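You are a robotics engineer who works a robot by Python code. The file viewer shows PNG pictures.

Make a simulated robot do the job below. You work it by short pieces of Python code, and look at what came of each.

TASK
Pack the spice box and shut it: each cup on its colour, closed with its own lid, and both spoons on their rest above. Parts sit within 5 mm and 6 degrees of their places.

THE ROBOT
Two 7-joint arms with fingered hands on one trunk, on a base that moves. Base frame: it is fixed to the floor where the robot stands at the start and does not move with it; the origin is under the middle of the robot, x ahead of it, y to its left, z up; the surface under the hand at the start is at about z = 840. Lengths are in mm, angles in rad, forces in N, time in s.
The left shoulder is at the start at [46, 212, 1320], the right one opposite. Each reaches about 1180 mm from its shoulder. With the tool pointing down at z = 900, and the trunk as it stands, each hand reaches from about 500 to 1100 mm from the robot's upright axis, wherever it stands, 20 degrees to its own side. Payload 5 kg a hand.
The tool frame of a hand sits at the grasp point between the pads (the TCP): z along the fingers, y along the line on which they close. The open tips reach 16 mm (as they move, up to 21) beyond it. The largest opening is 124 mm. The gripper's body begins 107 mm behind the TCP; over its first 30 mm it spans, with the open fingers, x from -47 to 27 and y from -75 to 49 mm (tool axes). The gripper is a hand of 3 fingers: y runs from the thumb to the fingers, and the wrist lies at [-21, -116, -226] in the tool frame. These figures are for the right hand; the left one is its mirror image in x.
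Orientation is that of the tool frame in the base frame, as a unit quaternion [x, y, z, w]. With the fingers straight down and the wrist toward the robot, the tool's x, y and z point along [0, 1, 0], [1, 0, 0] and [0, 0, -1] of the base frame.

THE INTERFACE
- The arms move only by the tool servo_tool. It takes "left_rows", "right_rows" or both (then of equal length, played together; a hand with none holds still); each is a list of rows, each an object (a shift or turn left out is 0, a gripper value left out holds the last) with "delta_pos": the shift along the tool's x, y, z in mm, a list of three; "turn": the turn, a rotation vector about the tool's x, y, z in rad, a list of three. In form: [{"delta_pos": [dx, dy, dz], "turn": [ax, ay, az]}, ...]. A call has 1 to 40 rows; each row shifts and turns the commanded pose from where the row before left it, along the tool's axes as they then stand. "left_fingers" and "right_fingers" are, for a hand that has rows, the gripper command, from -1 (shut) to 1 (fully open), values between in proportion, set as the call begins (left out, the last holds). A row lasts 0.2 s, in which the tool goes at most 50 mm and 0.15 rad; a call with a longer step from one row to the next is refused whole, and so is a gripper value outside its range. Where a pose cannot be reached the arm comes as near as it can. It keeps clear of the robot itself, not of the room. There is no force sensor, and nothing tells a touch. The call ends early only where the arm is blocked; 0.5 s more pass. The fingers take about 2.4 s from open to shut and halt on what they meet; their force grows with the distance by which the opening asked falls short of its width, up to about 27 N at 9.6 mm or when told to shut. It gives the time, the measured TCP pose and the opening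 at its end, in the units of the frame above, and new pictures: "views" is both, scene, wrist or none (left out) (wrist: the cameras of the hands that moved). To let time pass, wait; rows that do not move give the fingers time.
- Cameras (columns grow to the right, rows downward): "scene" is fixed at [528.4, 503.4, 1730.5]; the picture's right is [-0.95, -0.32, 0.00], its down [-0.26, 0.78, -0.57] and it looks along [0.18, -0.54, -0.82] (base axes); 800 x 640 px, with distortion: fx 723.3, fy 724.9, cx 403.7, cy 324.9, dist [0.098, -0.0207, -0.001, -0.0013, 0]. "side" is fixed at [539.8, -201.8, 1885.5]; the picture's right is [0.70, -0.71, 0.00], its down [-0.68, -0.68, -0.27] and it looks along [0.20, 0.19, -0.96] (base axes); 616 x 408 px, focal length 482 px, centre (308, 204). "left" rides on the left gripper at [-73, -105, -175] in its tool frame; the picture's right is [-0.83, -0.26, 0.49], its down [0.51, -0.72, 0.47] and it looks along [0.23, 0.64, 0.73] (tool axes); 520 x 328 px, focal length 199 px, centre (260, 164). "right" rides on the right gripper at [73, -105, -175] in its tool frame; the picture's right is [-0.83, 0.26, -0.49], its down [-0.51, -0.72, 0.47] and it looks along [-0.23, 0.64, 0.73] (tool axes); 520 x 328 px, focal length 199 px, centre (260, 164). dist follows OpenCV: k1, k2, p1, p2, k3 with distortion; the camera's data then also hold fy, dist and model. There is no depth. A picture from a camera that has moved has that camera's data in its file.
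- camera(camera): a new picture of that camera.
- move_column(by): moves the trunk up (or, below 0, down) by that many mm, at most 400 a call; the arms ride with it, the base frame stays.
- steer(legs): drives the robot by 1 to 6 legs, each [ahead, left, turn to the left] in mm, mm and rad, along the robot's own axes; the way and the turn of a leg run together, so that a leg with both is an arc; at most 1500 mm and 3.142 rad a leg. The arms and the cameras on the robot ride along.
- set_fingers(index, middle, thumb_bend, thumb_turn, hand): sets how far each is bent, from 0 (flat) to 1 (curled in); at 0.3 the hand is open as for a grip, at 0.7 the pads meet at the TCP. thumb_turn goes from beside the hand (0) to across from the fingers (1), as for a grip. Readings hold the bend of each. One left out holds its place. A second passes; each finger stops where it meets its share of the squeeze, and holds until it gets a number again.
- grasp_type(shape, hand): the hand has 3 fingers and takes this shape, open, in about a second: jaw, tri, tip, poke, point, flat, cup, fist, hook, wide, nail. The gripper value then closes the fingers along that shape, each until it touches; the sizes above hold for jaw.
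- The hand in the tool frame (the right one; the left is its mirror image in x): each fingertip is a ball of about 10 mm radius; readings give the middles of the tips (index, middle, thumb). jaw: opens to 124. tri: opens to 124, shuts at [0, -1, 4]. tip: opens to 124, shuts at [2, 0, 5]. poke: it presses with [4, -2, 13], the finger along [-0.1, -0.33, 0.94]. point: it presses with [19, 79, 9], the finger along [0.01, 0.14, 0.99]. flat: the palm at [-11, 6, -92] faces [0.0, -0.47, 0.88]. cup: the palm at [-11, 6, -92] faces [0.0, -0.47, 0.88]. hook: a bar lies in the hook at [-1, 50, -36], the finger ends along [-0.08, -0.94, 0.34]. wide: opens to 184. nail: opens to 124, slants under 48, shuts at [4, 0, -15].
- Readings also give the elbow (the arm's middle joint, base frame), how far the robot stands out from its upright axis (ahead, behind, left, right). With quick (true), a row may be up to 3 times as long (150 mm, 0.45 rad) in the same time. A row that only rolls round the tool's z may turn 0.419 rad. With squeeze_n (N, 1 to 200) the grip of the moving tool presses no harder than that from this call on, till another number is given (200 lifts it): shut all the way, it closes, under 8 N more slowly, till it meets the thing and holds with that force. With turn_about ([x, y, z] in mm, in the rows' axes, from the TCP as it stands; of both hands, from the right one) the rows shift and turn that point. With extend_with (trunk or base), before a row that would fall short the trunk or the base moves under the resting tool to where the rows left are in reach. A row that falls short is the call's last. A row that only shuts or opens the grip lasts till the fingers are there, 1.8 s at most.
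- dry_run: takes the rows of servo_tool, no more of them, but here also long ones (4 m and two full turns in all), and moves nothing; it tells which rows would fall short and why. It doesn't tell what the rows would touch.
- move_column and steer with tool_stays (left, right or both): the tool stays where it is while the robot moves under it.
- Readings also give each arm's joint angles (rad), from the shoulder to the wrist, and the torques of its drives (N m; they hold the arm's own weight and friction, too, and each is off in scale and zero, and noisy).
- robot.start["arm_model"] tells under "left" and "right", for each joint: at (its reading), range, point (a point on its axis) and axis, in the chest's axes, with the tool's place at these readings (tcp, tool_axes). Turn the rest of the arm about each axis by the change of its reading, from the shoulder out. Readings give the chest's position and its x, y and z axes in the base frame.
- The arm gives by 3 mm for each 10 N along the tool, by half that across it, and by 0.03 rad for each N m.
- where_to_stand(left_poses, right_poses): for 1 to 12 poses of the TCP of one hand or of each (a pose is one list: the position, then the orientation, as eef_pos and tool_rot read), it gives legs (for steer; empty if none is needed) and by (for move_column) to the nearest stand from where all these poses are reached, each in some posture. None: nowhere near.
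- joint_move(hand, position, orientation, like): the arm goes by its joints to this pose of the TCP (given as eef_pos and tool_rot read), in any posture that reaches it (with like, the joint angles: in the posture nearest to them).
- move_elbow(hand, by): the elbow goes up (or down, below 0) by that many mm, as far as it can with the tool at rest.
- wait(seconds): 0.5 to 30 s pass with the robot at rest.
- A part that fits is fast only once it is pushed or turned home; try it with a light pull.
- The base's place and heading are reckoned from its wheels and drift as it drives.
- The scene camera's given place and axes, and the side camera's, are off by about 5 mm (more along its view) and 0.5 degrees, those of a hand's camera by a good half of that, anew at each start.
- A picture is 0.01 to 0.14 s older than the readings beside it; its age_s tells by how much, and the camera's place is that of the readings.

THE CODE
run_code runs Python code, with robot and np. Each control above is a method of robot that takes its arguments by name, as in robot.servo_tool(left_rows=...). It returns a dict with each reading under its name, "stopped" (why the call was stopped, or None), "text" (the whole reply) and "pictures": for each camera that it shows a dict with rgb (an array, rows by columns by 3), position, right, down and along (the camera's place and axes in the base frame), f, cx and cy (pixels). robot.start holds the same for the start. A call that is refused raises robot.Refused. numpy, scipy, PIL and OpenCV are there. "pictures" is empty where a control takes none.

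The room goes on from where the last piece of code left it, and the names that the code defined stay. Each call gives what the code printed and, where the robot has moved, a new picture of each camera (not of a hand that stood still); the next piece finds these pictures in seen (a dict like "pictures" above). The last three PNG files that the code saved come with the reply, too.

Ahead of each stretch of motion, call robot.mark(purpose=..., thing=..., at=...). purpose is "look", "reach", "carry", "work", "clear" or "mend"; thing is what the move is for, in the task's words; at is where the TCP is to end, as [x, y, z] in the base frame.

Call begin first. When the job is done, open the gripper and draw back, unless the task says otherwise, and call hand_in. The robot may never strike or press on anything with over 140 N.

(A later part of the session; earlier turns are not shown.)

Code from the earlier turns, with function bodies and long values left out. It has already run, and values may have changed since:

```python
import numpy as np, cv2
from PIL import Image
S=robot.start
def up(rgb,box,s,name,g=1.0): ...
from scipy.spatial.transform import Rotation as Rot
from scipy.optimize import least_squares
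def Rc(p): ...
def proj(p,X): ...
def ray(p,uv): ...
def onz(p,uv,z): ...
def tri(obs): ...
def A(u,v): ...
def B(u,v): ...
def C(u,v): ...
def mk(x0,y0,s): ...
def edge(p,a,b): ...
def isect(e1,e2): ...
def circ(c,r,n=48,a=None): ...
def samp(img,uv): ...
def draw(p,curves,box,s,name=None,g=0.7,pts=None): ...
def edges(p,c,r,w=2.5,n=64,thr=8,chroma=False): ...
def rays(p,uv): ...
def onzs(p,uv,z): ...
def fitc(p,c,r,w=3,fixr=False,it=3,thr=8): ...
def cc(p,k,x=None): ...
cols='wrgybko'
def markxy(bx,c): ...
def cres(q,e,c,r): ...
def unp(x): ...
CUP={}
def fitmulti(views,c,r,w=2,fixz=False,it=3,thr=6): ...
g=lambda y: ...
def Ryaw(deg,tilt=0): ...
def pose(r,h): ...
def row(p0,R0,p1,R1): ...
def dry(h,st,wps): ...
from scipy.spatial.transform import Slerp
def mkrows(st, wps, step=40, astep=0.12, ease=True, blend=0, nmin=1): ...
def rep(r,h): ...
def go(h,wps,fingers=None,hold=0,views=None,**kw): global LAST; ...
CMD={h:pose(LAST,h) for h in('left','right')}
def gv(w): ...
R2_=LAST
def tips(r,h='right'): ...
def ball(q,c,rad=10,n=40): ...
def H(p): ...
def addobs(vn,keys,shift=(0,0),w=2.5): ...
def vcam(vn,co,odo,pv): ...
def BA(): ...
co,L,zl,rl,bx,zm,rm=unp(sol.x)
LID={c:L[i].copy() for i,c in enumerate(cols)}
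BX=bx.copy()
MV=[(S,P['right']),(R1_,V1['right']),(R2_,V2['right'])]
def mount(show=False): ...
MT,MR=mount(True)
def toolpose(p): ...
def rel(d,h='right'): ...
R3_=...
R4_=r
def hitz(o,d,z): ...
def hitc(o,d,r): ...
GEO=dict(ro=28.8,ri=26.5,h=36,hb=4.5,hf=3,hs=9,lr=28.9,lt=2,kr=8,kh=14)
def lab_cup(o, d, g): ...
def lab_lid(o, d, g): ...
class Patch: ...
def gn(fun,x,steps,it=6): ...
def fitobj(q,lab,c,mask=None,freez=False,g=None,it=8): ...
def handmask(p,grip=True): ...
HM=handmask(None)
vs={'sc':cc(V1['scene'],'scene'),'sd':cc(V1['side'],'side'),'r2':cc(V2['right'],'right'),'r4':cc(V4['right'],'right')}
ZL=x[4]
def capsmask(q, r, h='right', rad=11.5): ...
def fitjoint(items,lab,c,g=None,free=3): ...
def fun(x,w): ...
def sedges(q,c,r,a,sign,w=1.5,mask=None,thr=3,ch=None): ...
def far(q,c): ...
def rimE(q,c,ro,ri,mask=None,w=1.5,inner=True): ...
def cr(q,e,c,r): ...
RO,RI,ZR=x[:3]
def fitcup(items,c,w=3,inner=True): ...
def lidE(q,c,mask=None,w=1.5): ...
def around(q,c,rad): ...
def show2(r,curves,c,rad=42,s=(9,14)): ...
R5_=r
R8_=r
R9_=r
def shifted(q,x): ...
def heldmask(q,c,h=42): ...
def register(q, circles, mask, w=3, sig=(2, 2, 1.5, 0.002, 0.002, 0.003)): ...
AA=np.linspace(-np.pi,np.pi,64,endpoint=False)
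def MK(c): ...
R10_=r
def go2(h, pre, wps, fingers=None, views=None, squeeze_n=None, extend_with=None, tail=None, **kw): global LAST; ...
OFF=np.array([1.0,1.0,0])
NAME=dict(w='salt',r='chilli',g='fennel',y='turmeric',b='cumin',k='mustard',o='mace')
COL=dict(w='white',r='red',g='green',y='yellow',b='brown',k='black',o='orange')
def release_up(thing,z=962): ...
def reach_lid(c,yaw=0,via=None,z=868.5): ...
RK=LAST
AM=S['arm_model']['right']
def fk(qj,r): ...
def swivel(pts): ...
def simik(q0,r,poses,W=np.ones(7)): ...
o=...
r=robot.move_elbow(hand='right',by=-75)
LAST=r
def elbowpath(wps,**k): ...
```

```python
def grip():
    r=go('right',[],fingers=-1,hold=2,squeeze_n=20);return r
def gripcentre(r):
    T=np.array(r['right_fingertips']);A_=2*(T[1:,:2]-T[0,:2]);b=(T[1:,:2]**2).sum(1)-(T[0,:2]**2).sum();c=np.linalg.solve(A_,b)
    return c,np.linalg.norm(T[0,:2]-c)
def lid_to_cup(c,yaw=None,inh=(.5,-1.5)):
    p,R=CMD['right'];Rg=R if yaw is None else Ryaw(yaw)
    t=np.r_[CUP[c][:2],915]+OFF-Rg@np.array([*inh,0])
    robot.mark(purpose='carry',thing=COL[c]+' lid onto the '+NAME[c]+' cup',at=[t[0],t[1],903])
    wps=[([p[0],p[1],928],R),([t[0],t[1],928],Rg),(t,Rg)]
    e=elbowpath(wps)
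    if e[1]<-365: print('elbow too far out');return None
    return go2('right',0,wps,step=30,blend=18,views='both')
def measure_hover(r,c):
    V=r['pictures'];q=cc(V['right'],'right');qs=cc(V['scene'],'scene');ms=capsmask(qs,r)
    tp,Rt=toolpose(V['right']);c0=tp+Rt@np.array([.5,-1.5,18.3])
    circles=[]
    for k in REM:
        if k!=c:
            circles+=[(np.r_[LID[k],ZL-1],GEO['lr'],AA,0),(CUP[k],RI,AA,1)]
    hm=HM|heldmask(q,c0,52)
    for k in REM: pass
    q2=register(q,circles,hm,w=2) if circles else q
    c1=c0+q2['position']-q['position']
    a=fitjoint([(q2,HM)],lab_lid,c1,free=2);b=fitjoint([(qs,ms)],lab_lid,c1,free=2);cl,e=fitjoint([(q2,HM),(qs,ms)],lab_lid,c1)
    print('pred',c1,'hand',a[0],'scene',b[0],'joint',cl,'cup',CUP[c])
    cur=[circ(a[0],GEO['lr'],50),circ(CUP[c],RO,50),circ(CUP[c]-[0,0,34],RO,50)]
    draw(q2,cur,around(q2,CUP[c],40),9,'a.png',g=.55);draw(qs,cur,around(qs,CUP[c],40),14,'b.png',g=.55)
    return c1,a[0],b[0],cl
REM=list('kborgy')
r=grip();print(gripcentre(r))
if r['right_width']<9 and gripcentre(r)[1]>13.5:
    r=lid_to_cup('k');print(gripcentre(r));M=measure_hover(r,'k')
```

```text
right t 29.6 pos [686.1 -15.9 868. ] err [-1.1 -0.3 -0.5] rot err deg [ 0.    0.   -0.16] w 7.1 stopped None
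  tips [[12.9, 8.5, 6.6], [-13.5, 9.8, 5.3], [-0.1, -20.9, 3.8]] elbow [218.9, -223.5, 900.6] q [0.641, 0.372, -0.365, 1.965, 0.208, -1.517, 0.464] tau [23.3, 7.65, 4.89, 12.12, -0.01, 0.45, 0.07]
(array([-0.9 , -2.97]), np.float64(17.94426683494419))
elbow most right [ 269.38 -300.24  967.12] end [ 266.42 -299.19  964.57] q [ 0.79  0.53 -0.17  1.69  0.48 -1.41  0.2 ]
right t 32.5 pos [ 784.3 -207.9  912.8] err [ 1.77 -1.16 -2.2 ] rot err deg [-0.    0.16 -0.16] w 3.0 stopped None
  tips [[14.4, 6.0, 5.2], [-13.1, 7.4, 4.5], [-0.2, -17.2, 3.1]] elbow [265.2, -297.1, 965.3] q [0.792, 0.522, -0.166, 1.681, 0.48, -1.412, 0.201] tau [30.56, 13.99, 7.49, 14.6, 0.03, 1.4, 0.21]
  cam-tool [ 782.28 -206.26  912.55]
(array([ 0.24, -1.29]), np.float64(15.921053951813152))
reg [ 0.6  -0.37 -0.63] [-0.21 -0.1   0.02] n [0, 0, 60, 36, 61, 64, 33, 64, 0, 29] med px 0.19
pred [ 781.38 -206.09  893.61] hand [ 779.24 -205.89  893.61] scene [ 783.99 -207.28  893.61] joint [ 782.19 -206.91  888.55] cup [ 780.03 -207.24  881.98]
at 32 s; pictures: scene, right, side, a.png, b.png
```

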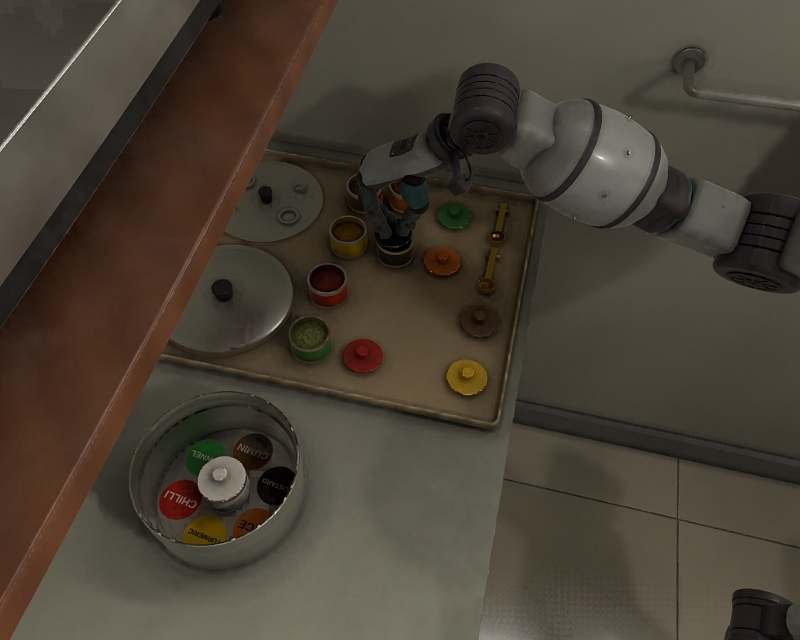

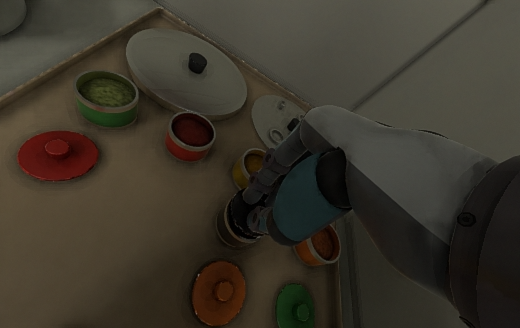

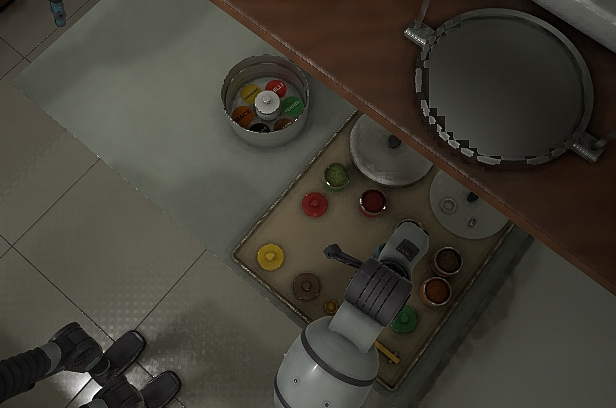

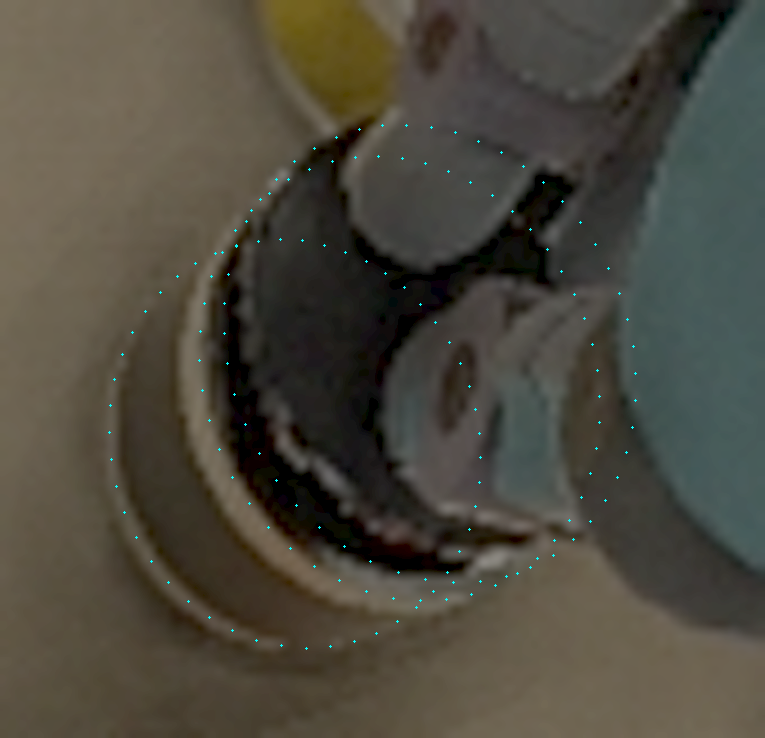

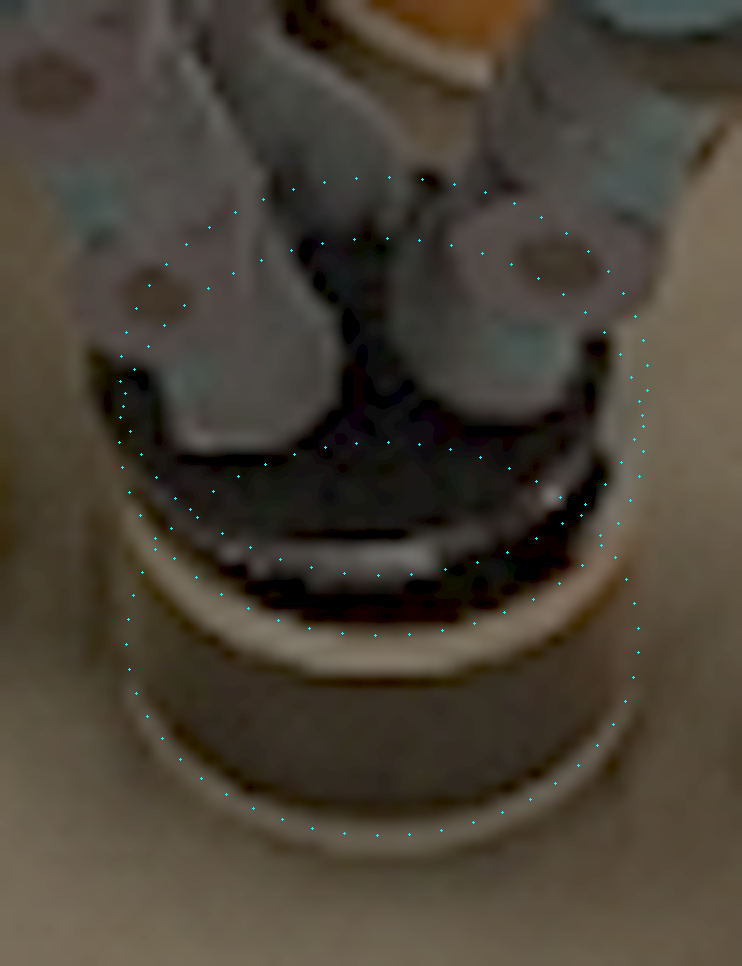

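```python
RH=r;V=r['pictures'];q=cc(V['right'],'right');qs=cc(V['scene'],'scene')
draw(q,[],(210,175,290,255),14,'a.png',g=.45);draw(qs,[],(365,210,425,272),18,'b.png',g=.45)
```

```text
at 32 s; pictures: a.png, b.png
```

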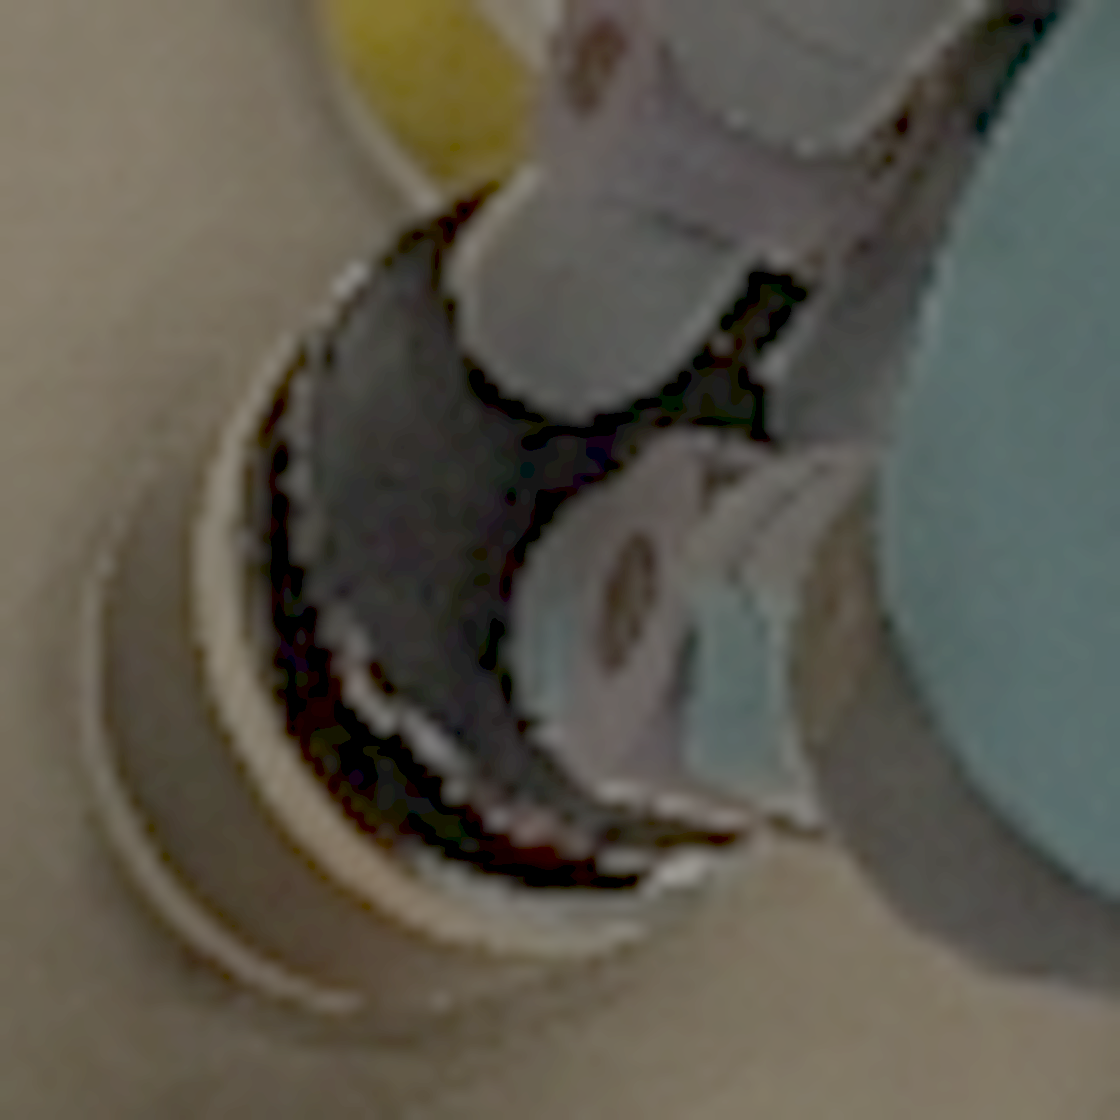

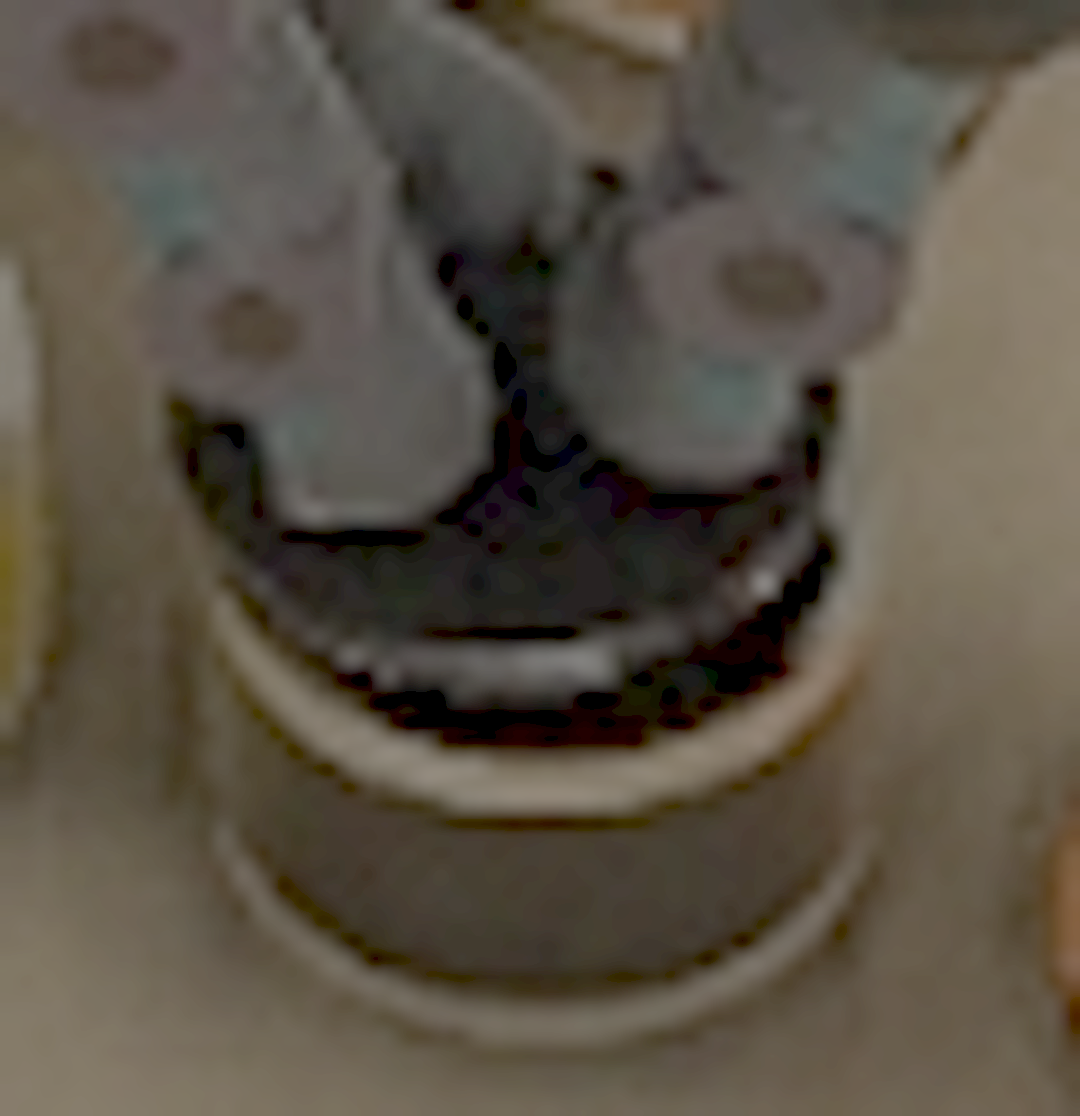

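```python
NEAR=np.pi+np.linspace(-1.25,1.25,40)
# heights of the sleeve's edges, from cups of known place
vsl=[(vs['sc'],c) for c in 'kgry']+[(vs[v],c) for v in('r2','r3','r4') for c in 'g']
for z0 in (876.5,849):
    out=[]
    for qq,c in vsl:
        z=z0
        for it in range(3):
            e=sedges(qq,np.r_[CUP[c][:2],z],RO,far(qq,CUP[c])+NEAR,0,1.2,None,6)
            z=least_squares(lambda x:cr(qq,e,np.r_[CUP[c][:2],x[0]],RO),[z],loss='cauchy',f_scale=.3).x[0]
        out.append(z)
    print(np.array(out))
    if z0>860: ZS1=np.median(out)
    else: ZS2=np.median(out)
def cupcircles(q,xy,dz=0,rim=True):
    a=far(q,xy)+NEAR
    return [(np.r_[xy[:2],ZS1+dz],RO,a,0),(np.r_[xy[:2],ZS2+dz],RO,a,0)]+([(np.r_[xy[:2],ZR+dz],RI,a,1)] if rim else [])
def tiltres(q,e,c,r,n):
    d=rays(q,e);t=((c-q['position'])@n)/(d@n);Y=q['position']+d*t[:,None];v=Y-c;nn=np.linalg.norm(v,axis=1)
    return np.sign(nn-r)*np.linalg.norm(proj(q,c+v/nn[:,None]*r)-e,axis=1)
def fitclicks(items,c0,r,zs=1.5,ts=3):
    def f(x):
        n=np.array([x[3],x[4],1]);n/=np.linalg.norm(n)
        return np.r_[np.concatenate([tiltres(q,np.array(e),x[:3],r,n) for q,e in items])/.4,(x[2]-c0[2])/zs,x[3:]/np.radians(ts)]
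    s=least_squares(f,np.r_[c0,0,0],loss='soft_l1');print('fit',s.x[:3],'tilt deg',np.degrees(s.x[3:]),'res',s.fun[:-3]*.4);return s.x
q2=register(q,cupcircles(q,CUP['k'])+[(np.r_[LID[k],ZL-1],GEO['lr'],AA,0) for k in 'org'],HM,w=1.5)
Ha=mk(210,175,14);Sa=mk(365,210,18)
eh=[Ha(*p) for p in [(296,430),(300,520),(340,645),(375,705),(435,750),(530,828),(625,855),(745,838),(405,228),(480,188),(345,290)]]
es=[Sa(*p) for p in [(168,400),(195,505),(255,575),(350,660),(520,675),(600,665),(680,635),(765,582),(810,520),(836,400)]]
x=fitclicks([(q2,eh),(qs,es)],np.array([783,-207,893.]),28.7)
fitclicks([(q2,eh)],np.array([783,-207,893.]),28.7,zs=.1,ts=.1);fitclicks([(qs,es)],np.array([783,-207,893.]),28.7,zs=.1,ts=.1)
print(CUP['k'])
```

```text
[875.65 875.56 875.63 875.68 876.22 876.19 874.8 ]
[849.97 849.82 849.79 849.81 850.77 850.69 849.45]
reg [ 1.33 -1.05 -1.47] [-0.06  0.07  0.13] n [39, 38, 21, 62, 63, 33] med px 0.3
fit [ 783.58 -207.37  892.79] tilt deg [-0.12  3.77] res [ 0.12  0.04  0.1   0.26 -0.8   0.04 -0.02 -0.61 -0.18 -0.29  0.02  0.06 -0.34 -0.75  0.53 -0.14 -0.04 -0.08  0.21  0.02 -0.29]
fit [ 783.32 -206.83  892.99] tilt deg [0.   0.01] res [ 0.21  0.2   0.24  0.33 -0.82 -0.11 -0.18 -0.54 -0.61 -0.8  -0.21]
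fit [ 783.2 -206.2  893. ] tilt deg [-0.  0.] res [ 0.05 -0.41 -0.69  0.76  0.08  0.09 -0.08  0.06 -0.19 -0.24]
[ 780.03 -207.24  881.98]
at 32 s; pictures: none, as the robot has not moved
```

```python
def press_pull(c,d,zp=896.5,zup=916):
    p,R=CMD['right'];t=p+np.r_[d,0]
    robot.mark(purpose='work',thing='press the '+COL[c]+' lid home on the '+NAME[c]+' cup',at=[t[0],t[1],903])
    r=go2('right',0,[([t[0],t[1],p[2]-1.5],R)],step=4,ease=False,tail=[([([t[0],t[1],zp],R)],dict(step=4.5,ease=False))],views='both')
    Vp=r['pictures']
    r=go2('right',0,[([t[0],t[1],zup],R)],step=6.5,ease=False,views='both')
    for k,n,ss in(('right','a.png',9),('scene','b.png',12)):
        b=around(cc(Vp[k],k),CUP[c],38)
        Image.fromarray(np.hstack([draw(cc(V[k],k),[],b,ss,g=.5) for V in(Vp,r['pictures'])])).save(n)
    return r
r=press_pull('k',[-3.3,-.4])
```

```text
right t 33.6 pos [ 779.  -209.3  902.8] err [-0.23 -2.16  6.3 ] rot err deg [ 0.24 -0.57 -0.16] w 2.3 stopped None
  tips [[13.3, 5.4, 5.4], [-13.1, 7.4, 4.5], [-1.3, -16.9, 2.7]] elbow [261.3, -298.7, 961.7] q [0.77, 0.522, -0.161, 1.682, 0.476, -1.386, 0.199] tau [17.66, 11.67, 2.86, 4.68, 0.3, -0.97, -0.34]
  cam-tool [ 778.27 -208.16  902.48]
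right t 34.9 pos [ 780.7 -207.2  914. ] err [ 1.47 -0.06 -2.  ] rot err deg [ 0.    0.   -0.16] w 2.9 stopped None
  tips [[13.8, 6.4, 4.6], [-13.1, 7.4, 4.5], [-0.7, -15.8, 2.6]] elbow [260.1, -299.7, 962.2] q [0.787, 0.525, -0.162, 1.695, 0.482, -1.419, 0.204] tau [29.76, 13.35, 7.55, 14.37, 0.02, 1.48, 0.05]
  cam-tool [ 777.95 -207.42  914.64]
at 35 s; pictures: scene, right, side, a.png, b.png
```

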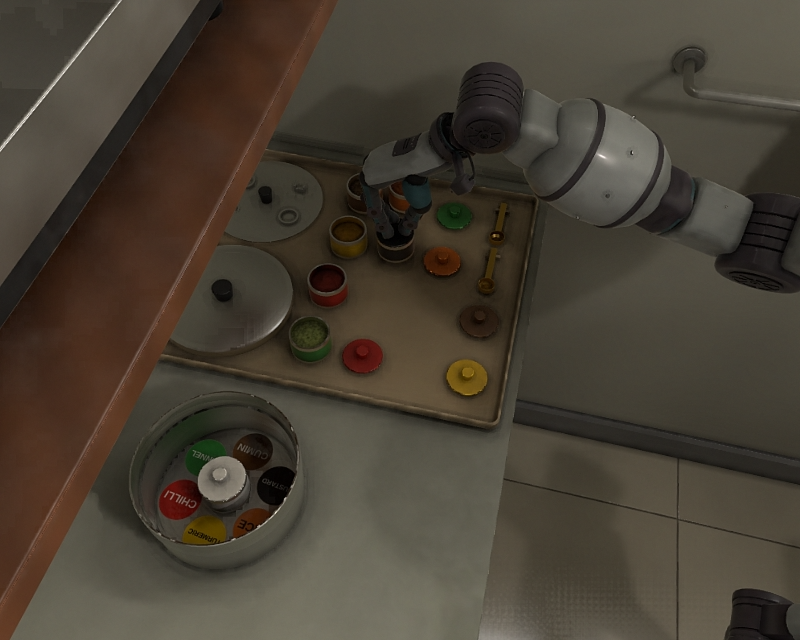

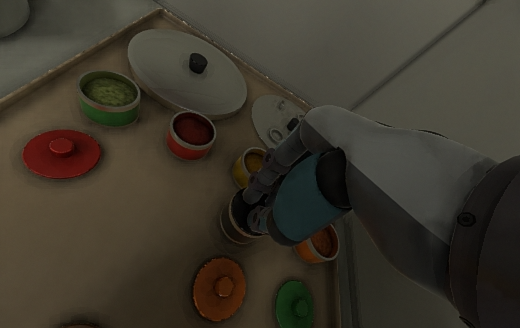

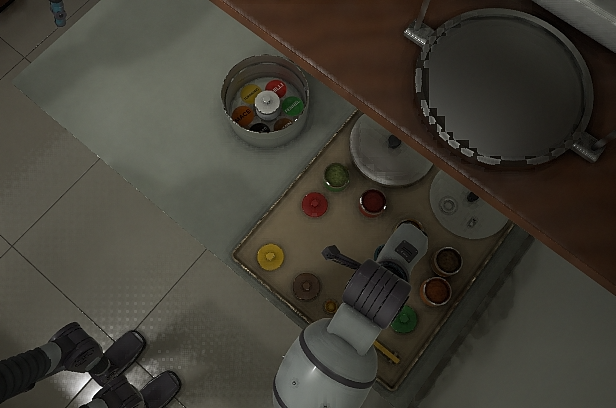

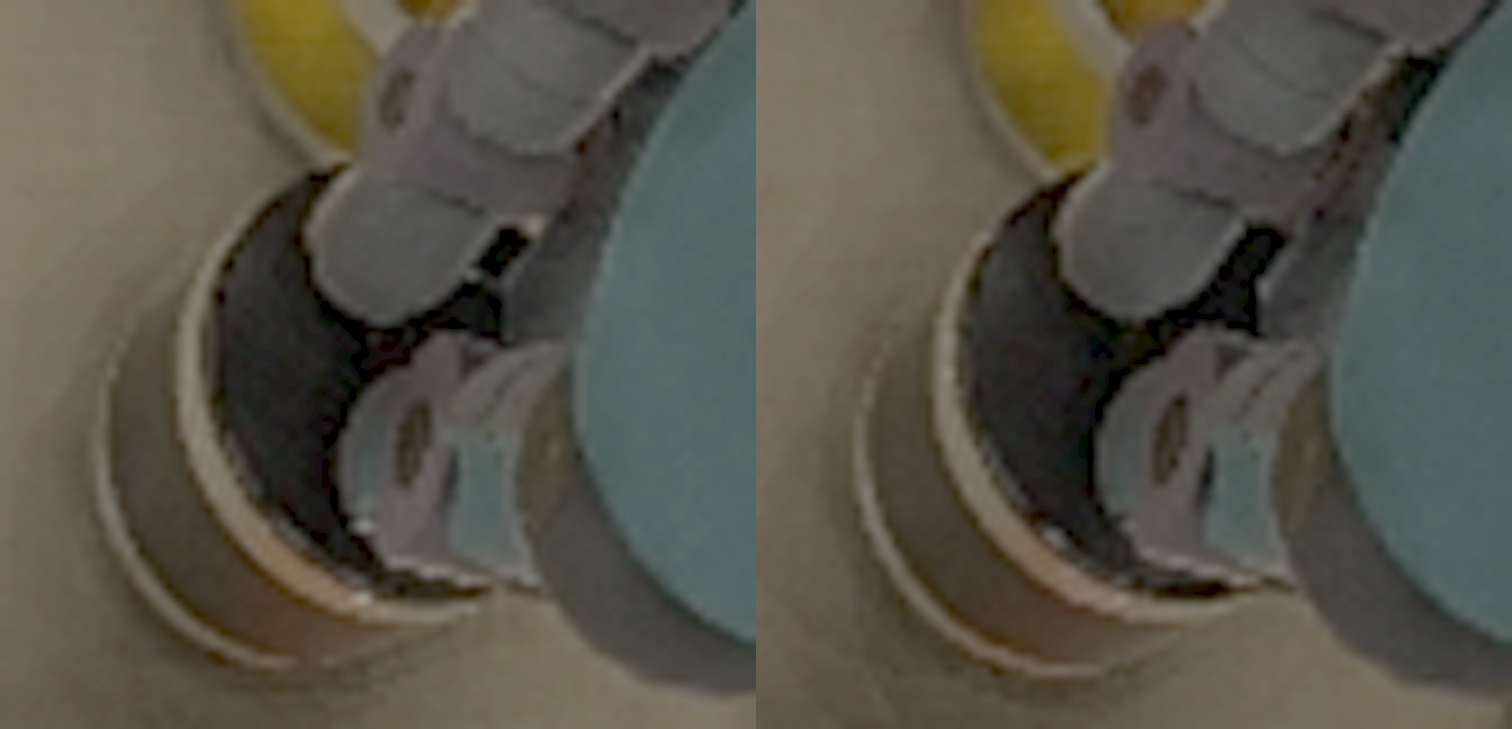

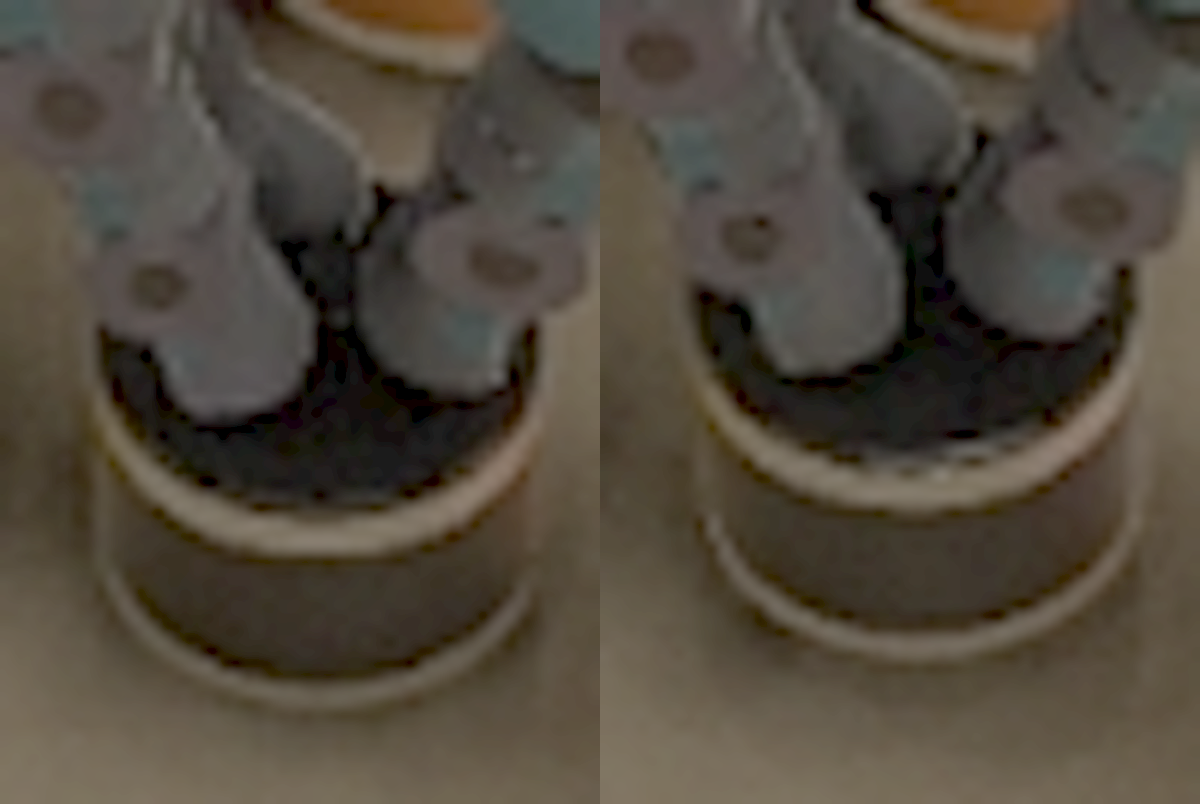

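```python
ZT=ZR+1.9
def tcirc(x,dz,r,a):
    n=np.array([x[3],x[4],1.]);n/=np.linalg.norm(n);u=np.cross([0,1,0],n);u/=np.linalg.norm(u);v=np.cross(n,u);c=x[:3]+n*dz
    return c+r*(np.cos(a)[:,None]*u+np.sin(a)[:,None]*v),c,n
def cedges(q,X,X2,cen,w,mask,thr=6):
    uv=proj(q,X);t=proj(q,X2)-uv;t/=np.linalg.norm(t,axis=1)[:,None];nn=np.stack([t[:,1],-t[:,0]],1)
    s=np.arange(-w-.5,w+.51,.125);g_=uv[:,None]+s[None,:,None]*nn[:,None]
    v=(samp(q['rgb'],g_)+samp(q['rgb'],g_+.7*t[:,None])+samp(q['rgb'],g_-.7*t[:,None]))/3
    g=np.linalg.norm(v[:,8:]-v[:,:-8],axis=2);ss=s[4:-4];out=[]
    for i in range(len(uv)):
        j=np.argmax(g[i])
        if j<1 or j>len(ss)-2 or g[i,j]<thr: continue
        lo,hi=max(j-6,0),min(j+7,len(ss));ww=np.clip(g[i,lo:hi]-.7*g[i,j],0,None);e=uv[i]+nn[i]*(ww@ss[lo:hi])/ww.sum()
        if mask is None or not mask[int(round(e[1])),int(round(e[0]))]: out.append(e)
    return np.array(out).reshape(-1,2)
def feats(q,x):
    f=far(q,x)
    return [(ZS1-ZT,RO,f+NEAR),(ZS2-ZT,RO,f+NEAR),(-1.9,GEO['lr'],f+NEAR),(0,GEO['lr'],f+np.r_[np.linspace(.5,1.6,14),-np.linspace(.5,1.6,14)])]
def fitheld(items,c0,zs=1.,w=1.6,t0=(0,0),ts=3):
    x=np.r_[c0,t0]
    for it in range(4):
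        E=[(q,dz,r,cedges(q,tcirc(x,dz,r,a)[0],tcirc(x,dz,r,a+.01)[0],None,w if it==0 else 1.1,m)) for q,m in items for dz,r,a in feats(q,x)]
        def f(y):
            o=[tiltres(q,e,tcirc(y,dz,r,AA[:1])[1],r,tcirc(y,dz,r,AA[:1])[2]) for q,dz,r,e in E if len(e)]
            return np.r_[np.arcsinh(np.concatenate(o)/.25)/2.5,(y[2]-c0[2])/zs,(y[3:]-t0)/np.radians(ts)]
        s=least_squares(f,x,x_scale=[1,1,1,.02,.02]);x=s.x
    print('held top',x[:3],'bottom',tcirc(x,-40,1,AA[:1])[1],'tilt',np.degrees(x[3:]),'n',[len(e[3]) for e in E],'med',round(float(np.median(abs(np.sinh(s.fun[:-3]*2.5)*.25))),2))
    return x
def heldcurves(x): return [tcirc(x,dz,RO,AA)[0] for dz in(0,ZS1-ZT,ZS2-ZT)]
def traycircles(skip): return [cq for k in REM if k!=skip for cq in [(np.r_[LID[k],ZL-1],GEO['lr'],AA,0),(CUP[k],RI,AA,1)]]
def inhand(r,c):
    V=r['pictures'];q=cc(V['right'],'right');qs=cc(V['scene'],'scene');ms=capsmask(qs,r)
    tp,Rt=toolpose(V['right']);c0=np.r_[CUP[c][:2],tp[2]-18.7]
    q2=register(q,traycircles(c),HM|heldmask(q,c0,52),w=2) if len(REM)>2 else q
    c0[:2]-=[.7,0]
    fitheld([(qs,ms)],c0);fitheld([(q2,HM)],c0);x=fitheld([(q2,HM),(qs,ms)],c0)
    draw(q2,heldcurves(x),around(q2,c0,40),9,'a.png',g=.55);draw(qs,heldcurves(x),around(qs,c0,40),14,'b.png',g=.55)
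    # pose of the cup in the camera's axes
    _,cb,n=tcirc(x,-40,1,AA[:1]);HELD.update(top=H(q2)@(x[:3]-q2['position']),n=H(q2)@n)
    tp2=tp+q2['position']-q['position'];HELD['tool']=Rt.T@((x[:3]+cb)/2-tp2);print('middle in tool',HELD['tool'],'axis in tool',np.degrees(Rt.T@n)[:2])
    return x
HELD={}
x=inhand(r,'k')
```

```text
reg [ 0.87  0.4  -0.47] [-0.13 -0.14  0.01] n [4, 0, 61, 34, 60, 64, 32, 64, 0, 29] med px 0.23
held top [ 780.1  -206.96  895.89] bottom [ 779.8  -208.25  855.91] tilt [0.43 1.85] n [36, 40, 40, 2] med 0.09
held top [ 779.75 -207.92  895.91] bottom [ 778.86 -209.73  855.96] tilt [1.28 2.59] n [28, 35, 28, 3] med 0.14
held top [ 780.42 -208.18  894.49] bottom [ 779.74 -209.73  854.53] tilt [0.98 2.23] n [31, 35, 29, 3, 36, 40, 40, 2] med 0.12
middle in tool [-1.93  1.26 39.66] axis in tool [2.22 0.98]
at 35 s; pictures: a.png, b.png
```

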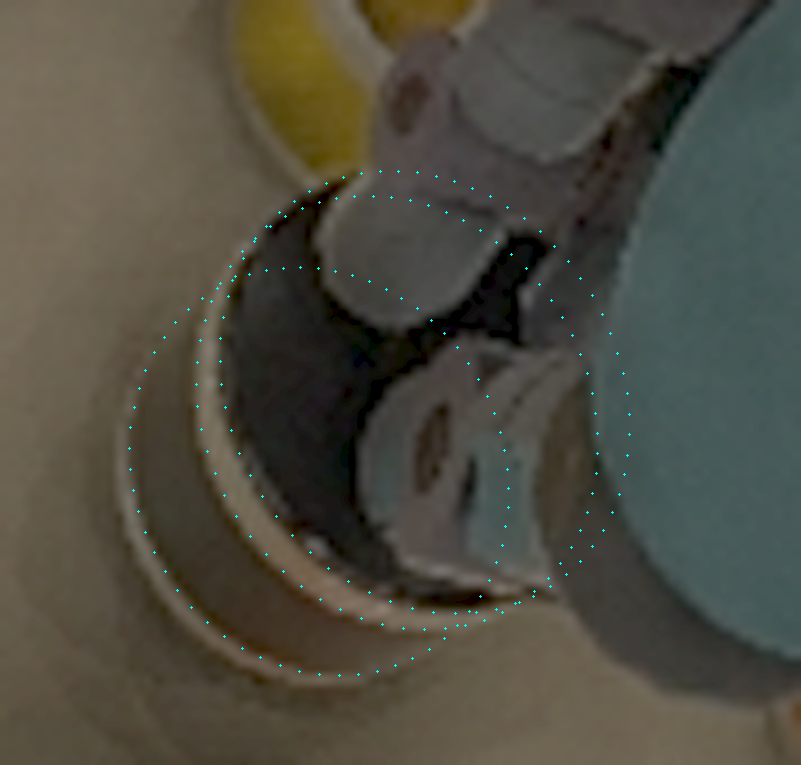

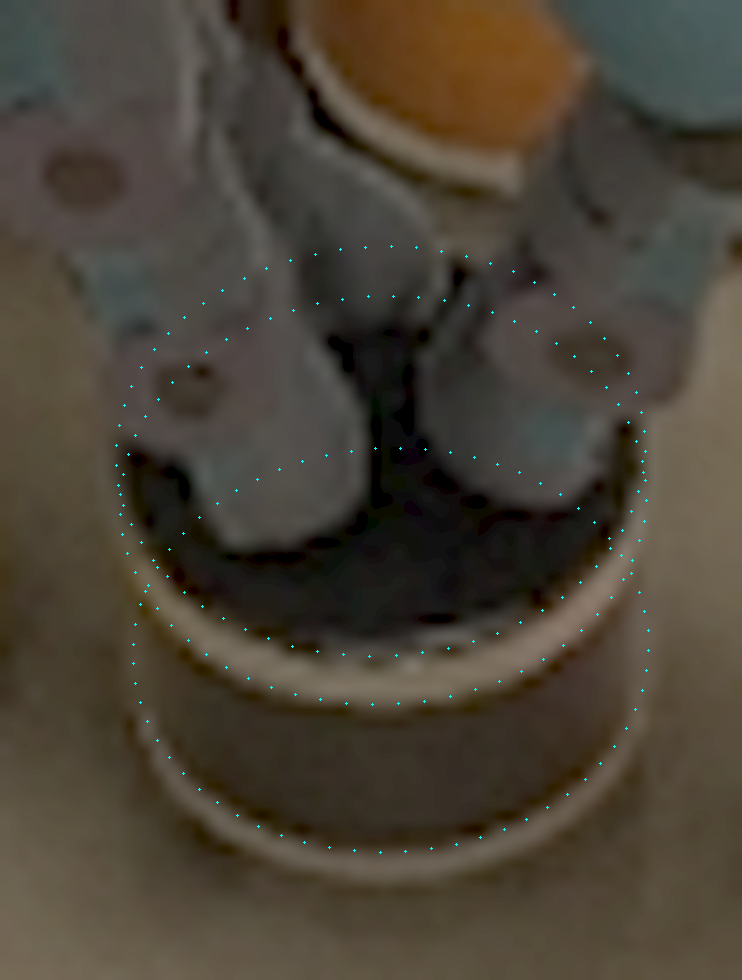

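```python
def level(R,nt):
    n=R@nt;a=np.cross(n,[0,0,1.]);return Rot.from_rotvec(a).as_matrix()@R
def ringxy(c,rad=59.8): return markxy([BX[0],BX[1],BX[2],rad],c)
OFFB=np.array([0.3,1.9,0])
def cup_to_box(c,yaw,z=973,ext=None):
    p,R=CMD['right'];nt=MR.T@HELD['n'];Rg=level(Ryaw(yaw),nt)
    t=np.r_[ringxy(c),0]-Rg@HELD['tool']+OFFB;t[2]=z
    robot.mark(purpose='carry',thing=NAME[c]+' cup to its '+COL[c]+' mark',at=[t[0],t[1],903])
    sl=Slerp([0,1],Rot.from_matrix([R,Rg]));m=p+(t-p)*.35
    wps=[([p[0],p[1],970],sl(.05).as_matrix()),([m[0],m[1],1010],sl(.4).as_matrix()),([t[0],t[1],1010],Rg),(t,Rg)]
    elbowpath(wps)
    return go2('right',0,wps,step=35,astep=.11,blend=25,views='both',extend_with=ext)
PLACED={'w':np.array([847.8,233.6])}
def boxmask(q,skip=()):
    m=np.zeros(q['rgb'].shape[:2],bool)
    for k,xy in PLACED.items():
        if k not in skip: m|=heldmask(q,np.r_[xy,ZT+2])
    # outside the box's mouth
    o=np.ones(m.shape,np.uint8);cv2.fillConvexPoly(o,cv2.convexHull(np.round(proj(q,circ([*BX[:2],927.5],93,90))).astype(np.int32)),0)
    return m|(o>0)
def regbox(q,c0,w=2.5,hm=None):
    base=(HM if hm is None else hm)|(heldmask(q,c0,44) if c0 is not None else False)
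    x=np.zeros(6);sig=(2,2,1.2,.002,.002,.003)
    mm=base|boxmask(q);ml=base|boxmask(q,PLACED)
    circles=[(MK(k),rm,AA,0,mm) for k in cols if k not in PLACED]+[(np.r_[xy,ZT-1],GEO['lr'],AA,0,ml) for k,xy in PLACED.items()]
    for it in range(4):
        q1=shifted(q,x);E=[sedges(q1,c,r,a,sg,w if it==0 else 1.3,m,4) for c,r,a,sg,m in circles]
        def f(x):
            q1=shifted(q,x);return np.r_[np.arcsinh(np.concatenate([cr(q1,e,cq[0],cq[1]) for e,cq in zip(E,circles)])/.25)/2.5,x/np.array(sig)]
        s=least_squares(f,x,x_scale=sig);x=s.x
    print('reg',x[:3],np.degrees(x[3:]),'n',[len(e) for e in E],'med px',round(float(np.median(abs(np.sinh(s.fun[:-6]*2.5)*.25))),2))
    return shifted(q,x)
def boxcurves(): return [circ(MK(k),rm,40) for k in cols if k not in PLACED]+[circ(np.r_[xy,ZT],28.9,40) for xy in PLACED.values()]+[circ([*BX[:2],903.5],90.5,120),circ([*BX[:2],927.5],96,120)]
def measure_box(r,c):
    V=r['pictures'];q=cc(V['right'],'right');qs=cc(V['scene'],'scene')
    c0=q['position']+H(q).T@HELD['top'];q2=regbox(q,c0)
    c1=q2['position']+H(q2).T@HELD['top'];n=H(q2).T@HELD['n'];print('as held before: top',c1,'bottom',c1-40*n)
    x=fitheld([(q2,HM)],c1,zs=.4,t0=n[:2]);print('target',ringxy(c),'mark',markxy(BX,c))
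    draw(q2,boxcurves()+heldcurves(x),around(q2,[*BX[:2],900],98),4,'a.png',g=.5)
    draw(qs,boxcurves()+heldcurves(x),(120,380,320,580),5,'b.png',g=.55)
    return x
r=cup_to_box('k',-52)
x=measure_box(r,'k')
```

```text
elbow most right [ 283.31 -301.97  976.16] end [391.34  31.47 999.21] q [ 1.08 -0.16 -0.59  1.41 -0.4  -1.99  1.29]
right t 38.8 pos [795.1 208.9 971.8] err [ 0.68 -1.25 -1.2 ] rot err deg [-0.03  0.15 -0.04] w 2.9 stopped None
  tips [[13.4, 7.5, 4.5], [-12.7, 6.8, 3.6], [-0.7, -15.8, 2.6]] elbow [393.9, 24.5, 999.7] q [1.091, -0.147, -0.611, 1.407, -0.374, -1.993, 1.309] tau [37.01, -7.47, 3.67, 16.13, -1.15, 0.77, 0.06]
  cam-tool [795.97 208.71 971.8 ]
reg [-0.39  1.01  0.84] [-0.03 -0.06 -0.01] n [56, 41, 62, 16, 34, 60, 27] med px 0.18
as held before: top [796.78 208.5  952.64] bottom [796.99 208.61 912.64]
held top [796.87 208.84 952.64] bottom [797.73 209.69 912.66] tilt [-1.23 -1.21] n [29, 40, 28, 4] med 0.14
target [795.1  206.48] mark [794.81 206.33]
at 39 s; pictures: scene, right, side, a.png, b.png
```

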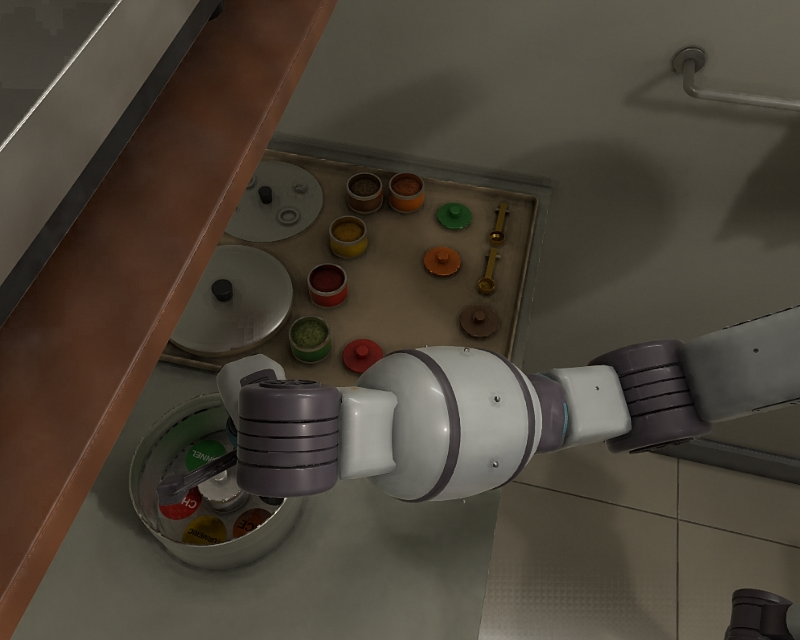

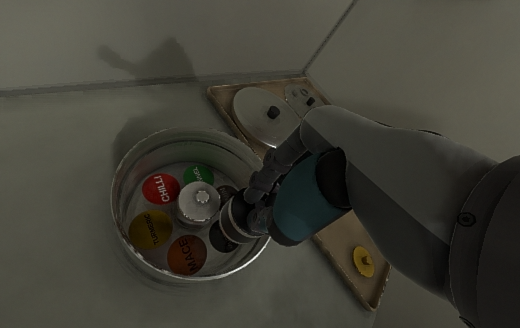

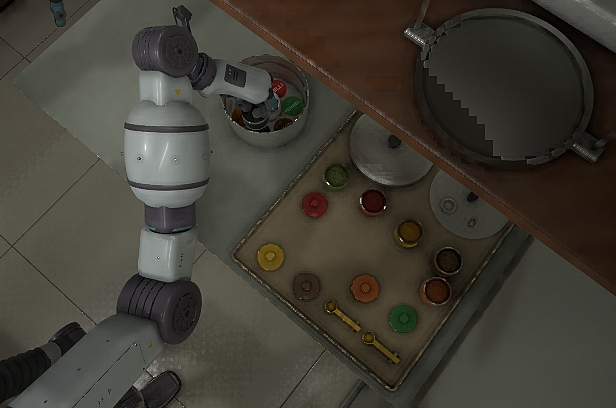

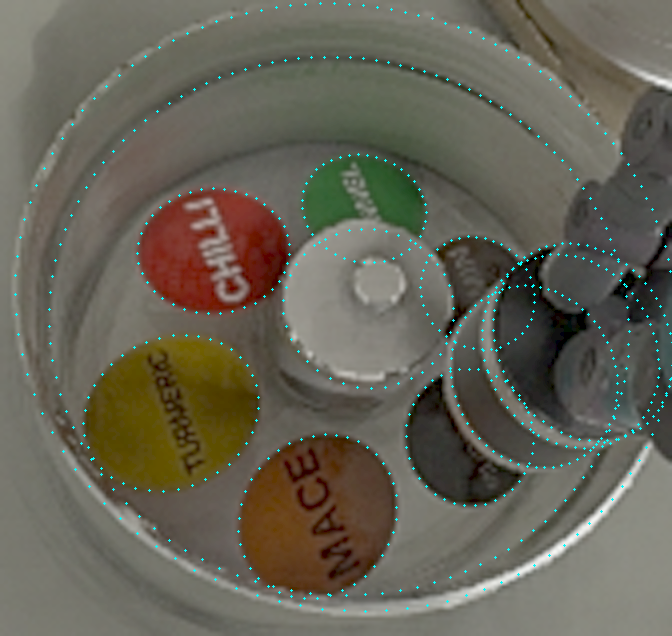

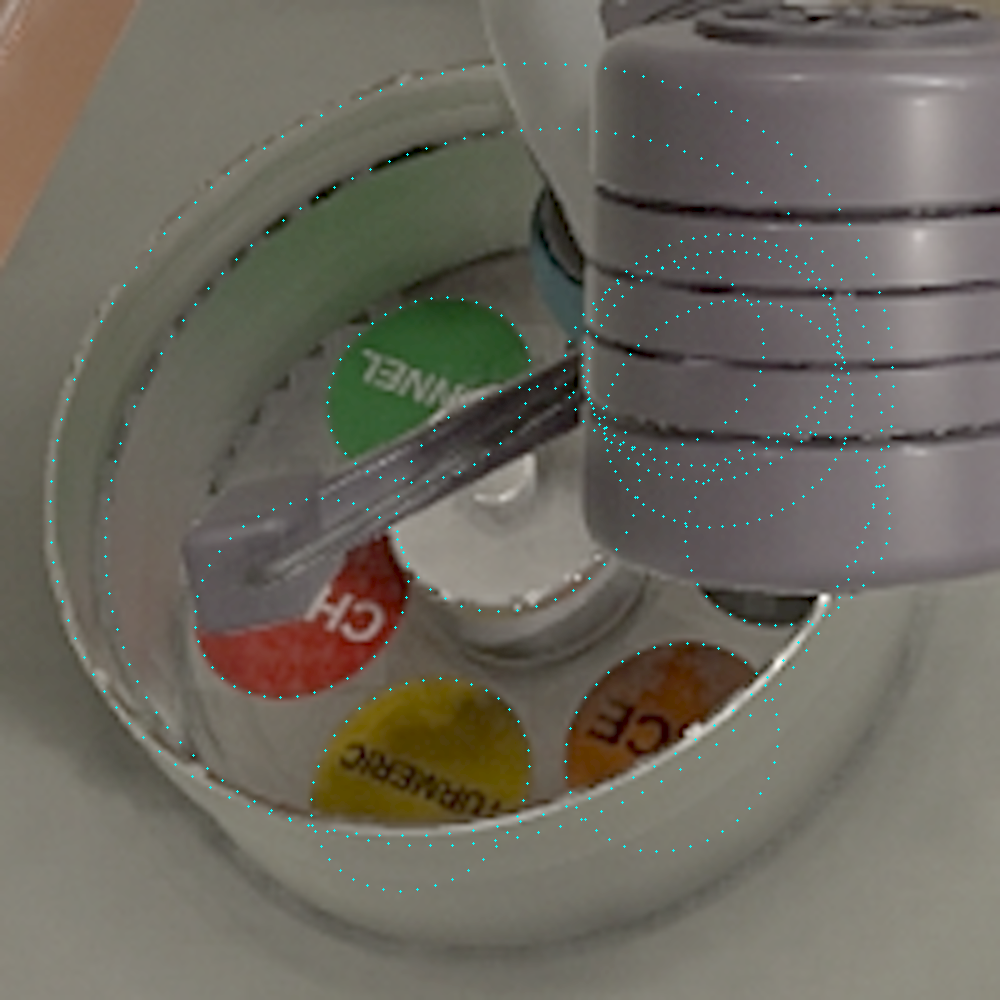

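```python
def lower(d,stages=(957,938,901.5)):
    p,R=CMD['right'];t=p+np.r_[d,0];first=True
    for z in stages:
        wps=[([t[0],t[1],p[2]-3],R)] if first else []
        last=z==stages[-1]
        if first: r=go2('right',0,wps,step=4,ease=False,tail=[([([t[0],t[1],z],R)],dict(step=7,ease=False))],views='both')
        else: r=go2('right',0,[([t[0],t[1],z],R)],step=10,views='both')
        first=False
        ez=(r['right_eef_pos'][2]+toolpose(r['pictures']['right'])[0][2])/2-z
        print('  ez',round(ez,1))
        if r['stopped'] or (not last and ez>1.3): print('BLOCKED?');break
    return r
r=lower([-2.2,-2.6])
x=measure_box(r,'k')
```

```text
right t 40.1 pos [793.3 206.7 956.8] err [ 1.08 -0.85 -0.2 ] rot err deg [ 0.    0.05 -0.08] w 2.9 stopped None
  tips [[13.4, 7.5, 4.5], [-12.7, 6.8, 3.6], [-0.7, -15.8, 2.6]] elbow [404.8, -2.2, 1004.6] q [1.119, -0.079, -0.707, 1.408, -0.25, -2.0, 1.405] tau [37.66, -5.98, 4.89, 14.08, -1.29, 0.62, 0.2]
  cam-tool [793.43 205.99 957.16]
  ez -0.0
right t 41.1 pos [792.9 206.5 937.9] err [ 0.68 -1.05 -0.1 ] rot err deg [-0.    0.05  0.07] w 2.9 stopped None
  tips [[13.4, 7.5, 4.5], [-12.7, 6.8, 3.6], [-0.7, -15.8, 2.6]] elbow [412.9, -22.0, 1013.1] q [1.141, -0.033, -0.787, 1.393, -0.154, -1.988, 1.489] tau [37.95, -5.81, 6.01, 14.76, -1.32, 0.43, 0.09]
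  cam-tool [793.31 206.83 938.26]
  ez 0.1
right t 42.4 pos [792.  205.1 902.9] err [-0.22 -2.45  1.4 ] rot err deg [ 0.04 -0.06 -0.04] w 2.9 stopped None
  tips [[13.4, 7.5, 4.5], [-12.7, 6.8, 3.6], [-0.7, -15.8, 2.6]] elbow [408.9, -37.8, 1007.5] q [1.133, -0.003, -0.845, 1.365, -0.101, -1.937, 1.555] tau [34.31, -4.31, 6.14, 11.93, -0.56, -0.06, -0.07]
  cam-tool [792.92 205.36 903.04]
  ez 1.5
reg [0.41 1.6  0.62] [-0.04 -0.12 -0.05] n [54, 38, 61, 14, 0, 51, 35] med px 0.25
as held before: top [794.67 205.71 883.7 ] bottom [794.96 205.87 843.7 ]
held top [794.72 205.86 883.73] bottom [795.68 206.22 843.75] tilt [-1.38 -0.51] n [30, 34, 27, 4] med 0.16
target [795.1  206.48] mark [794.81 206.33]
at 42 s; pictures: scene, right, side, a.png, b.png
```

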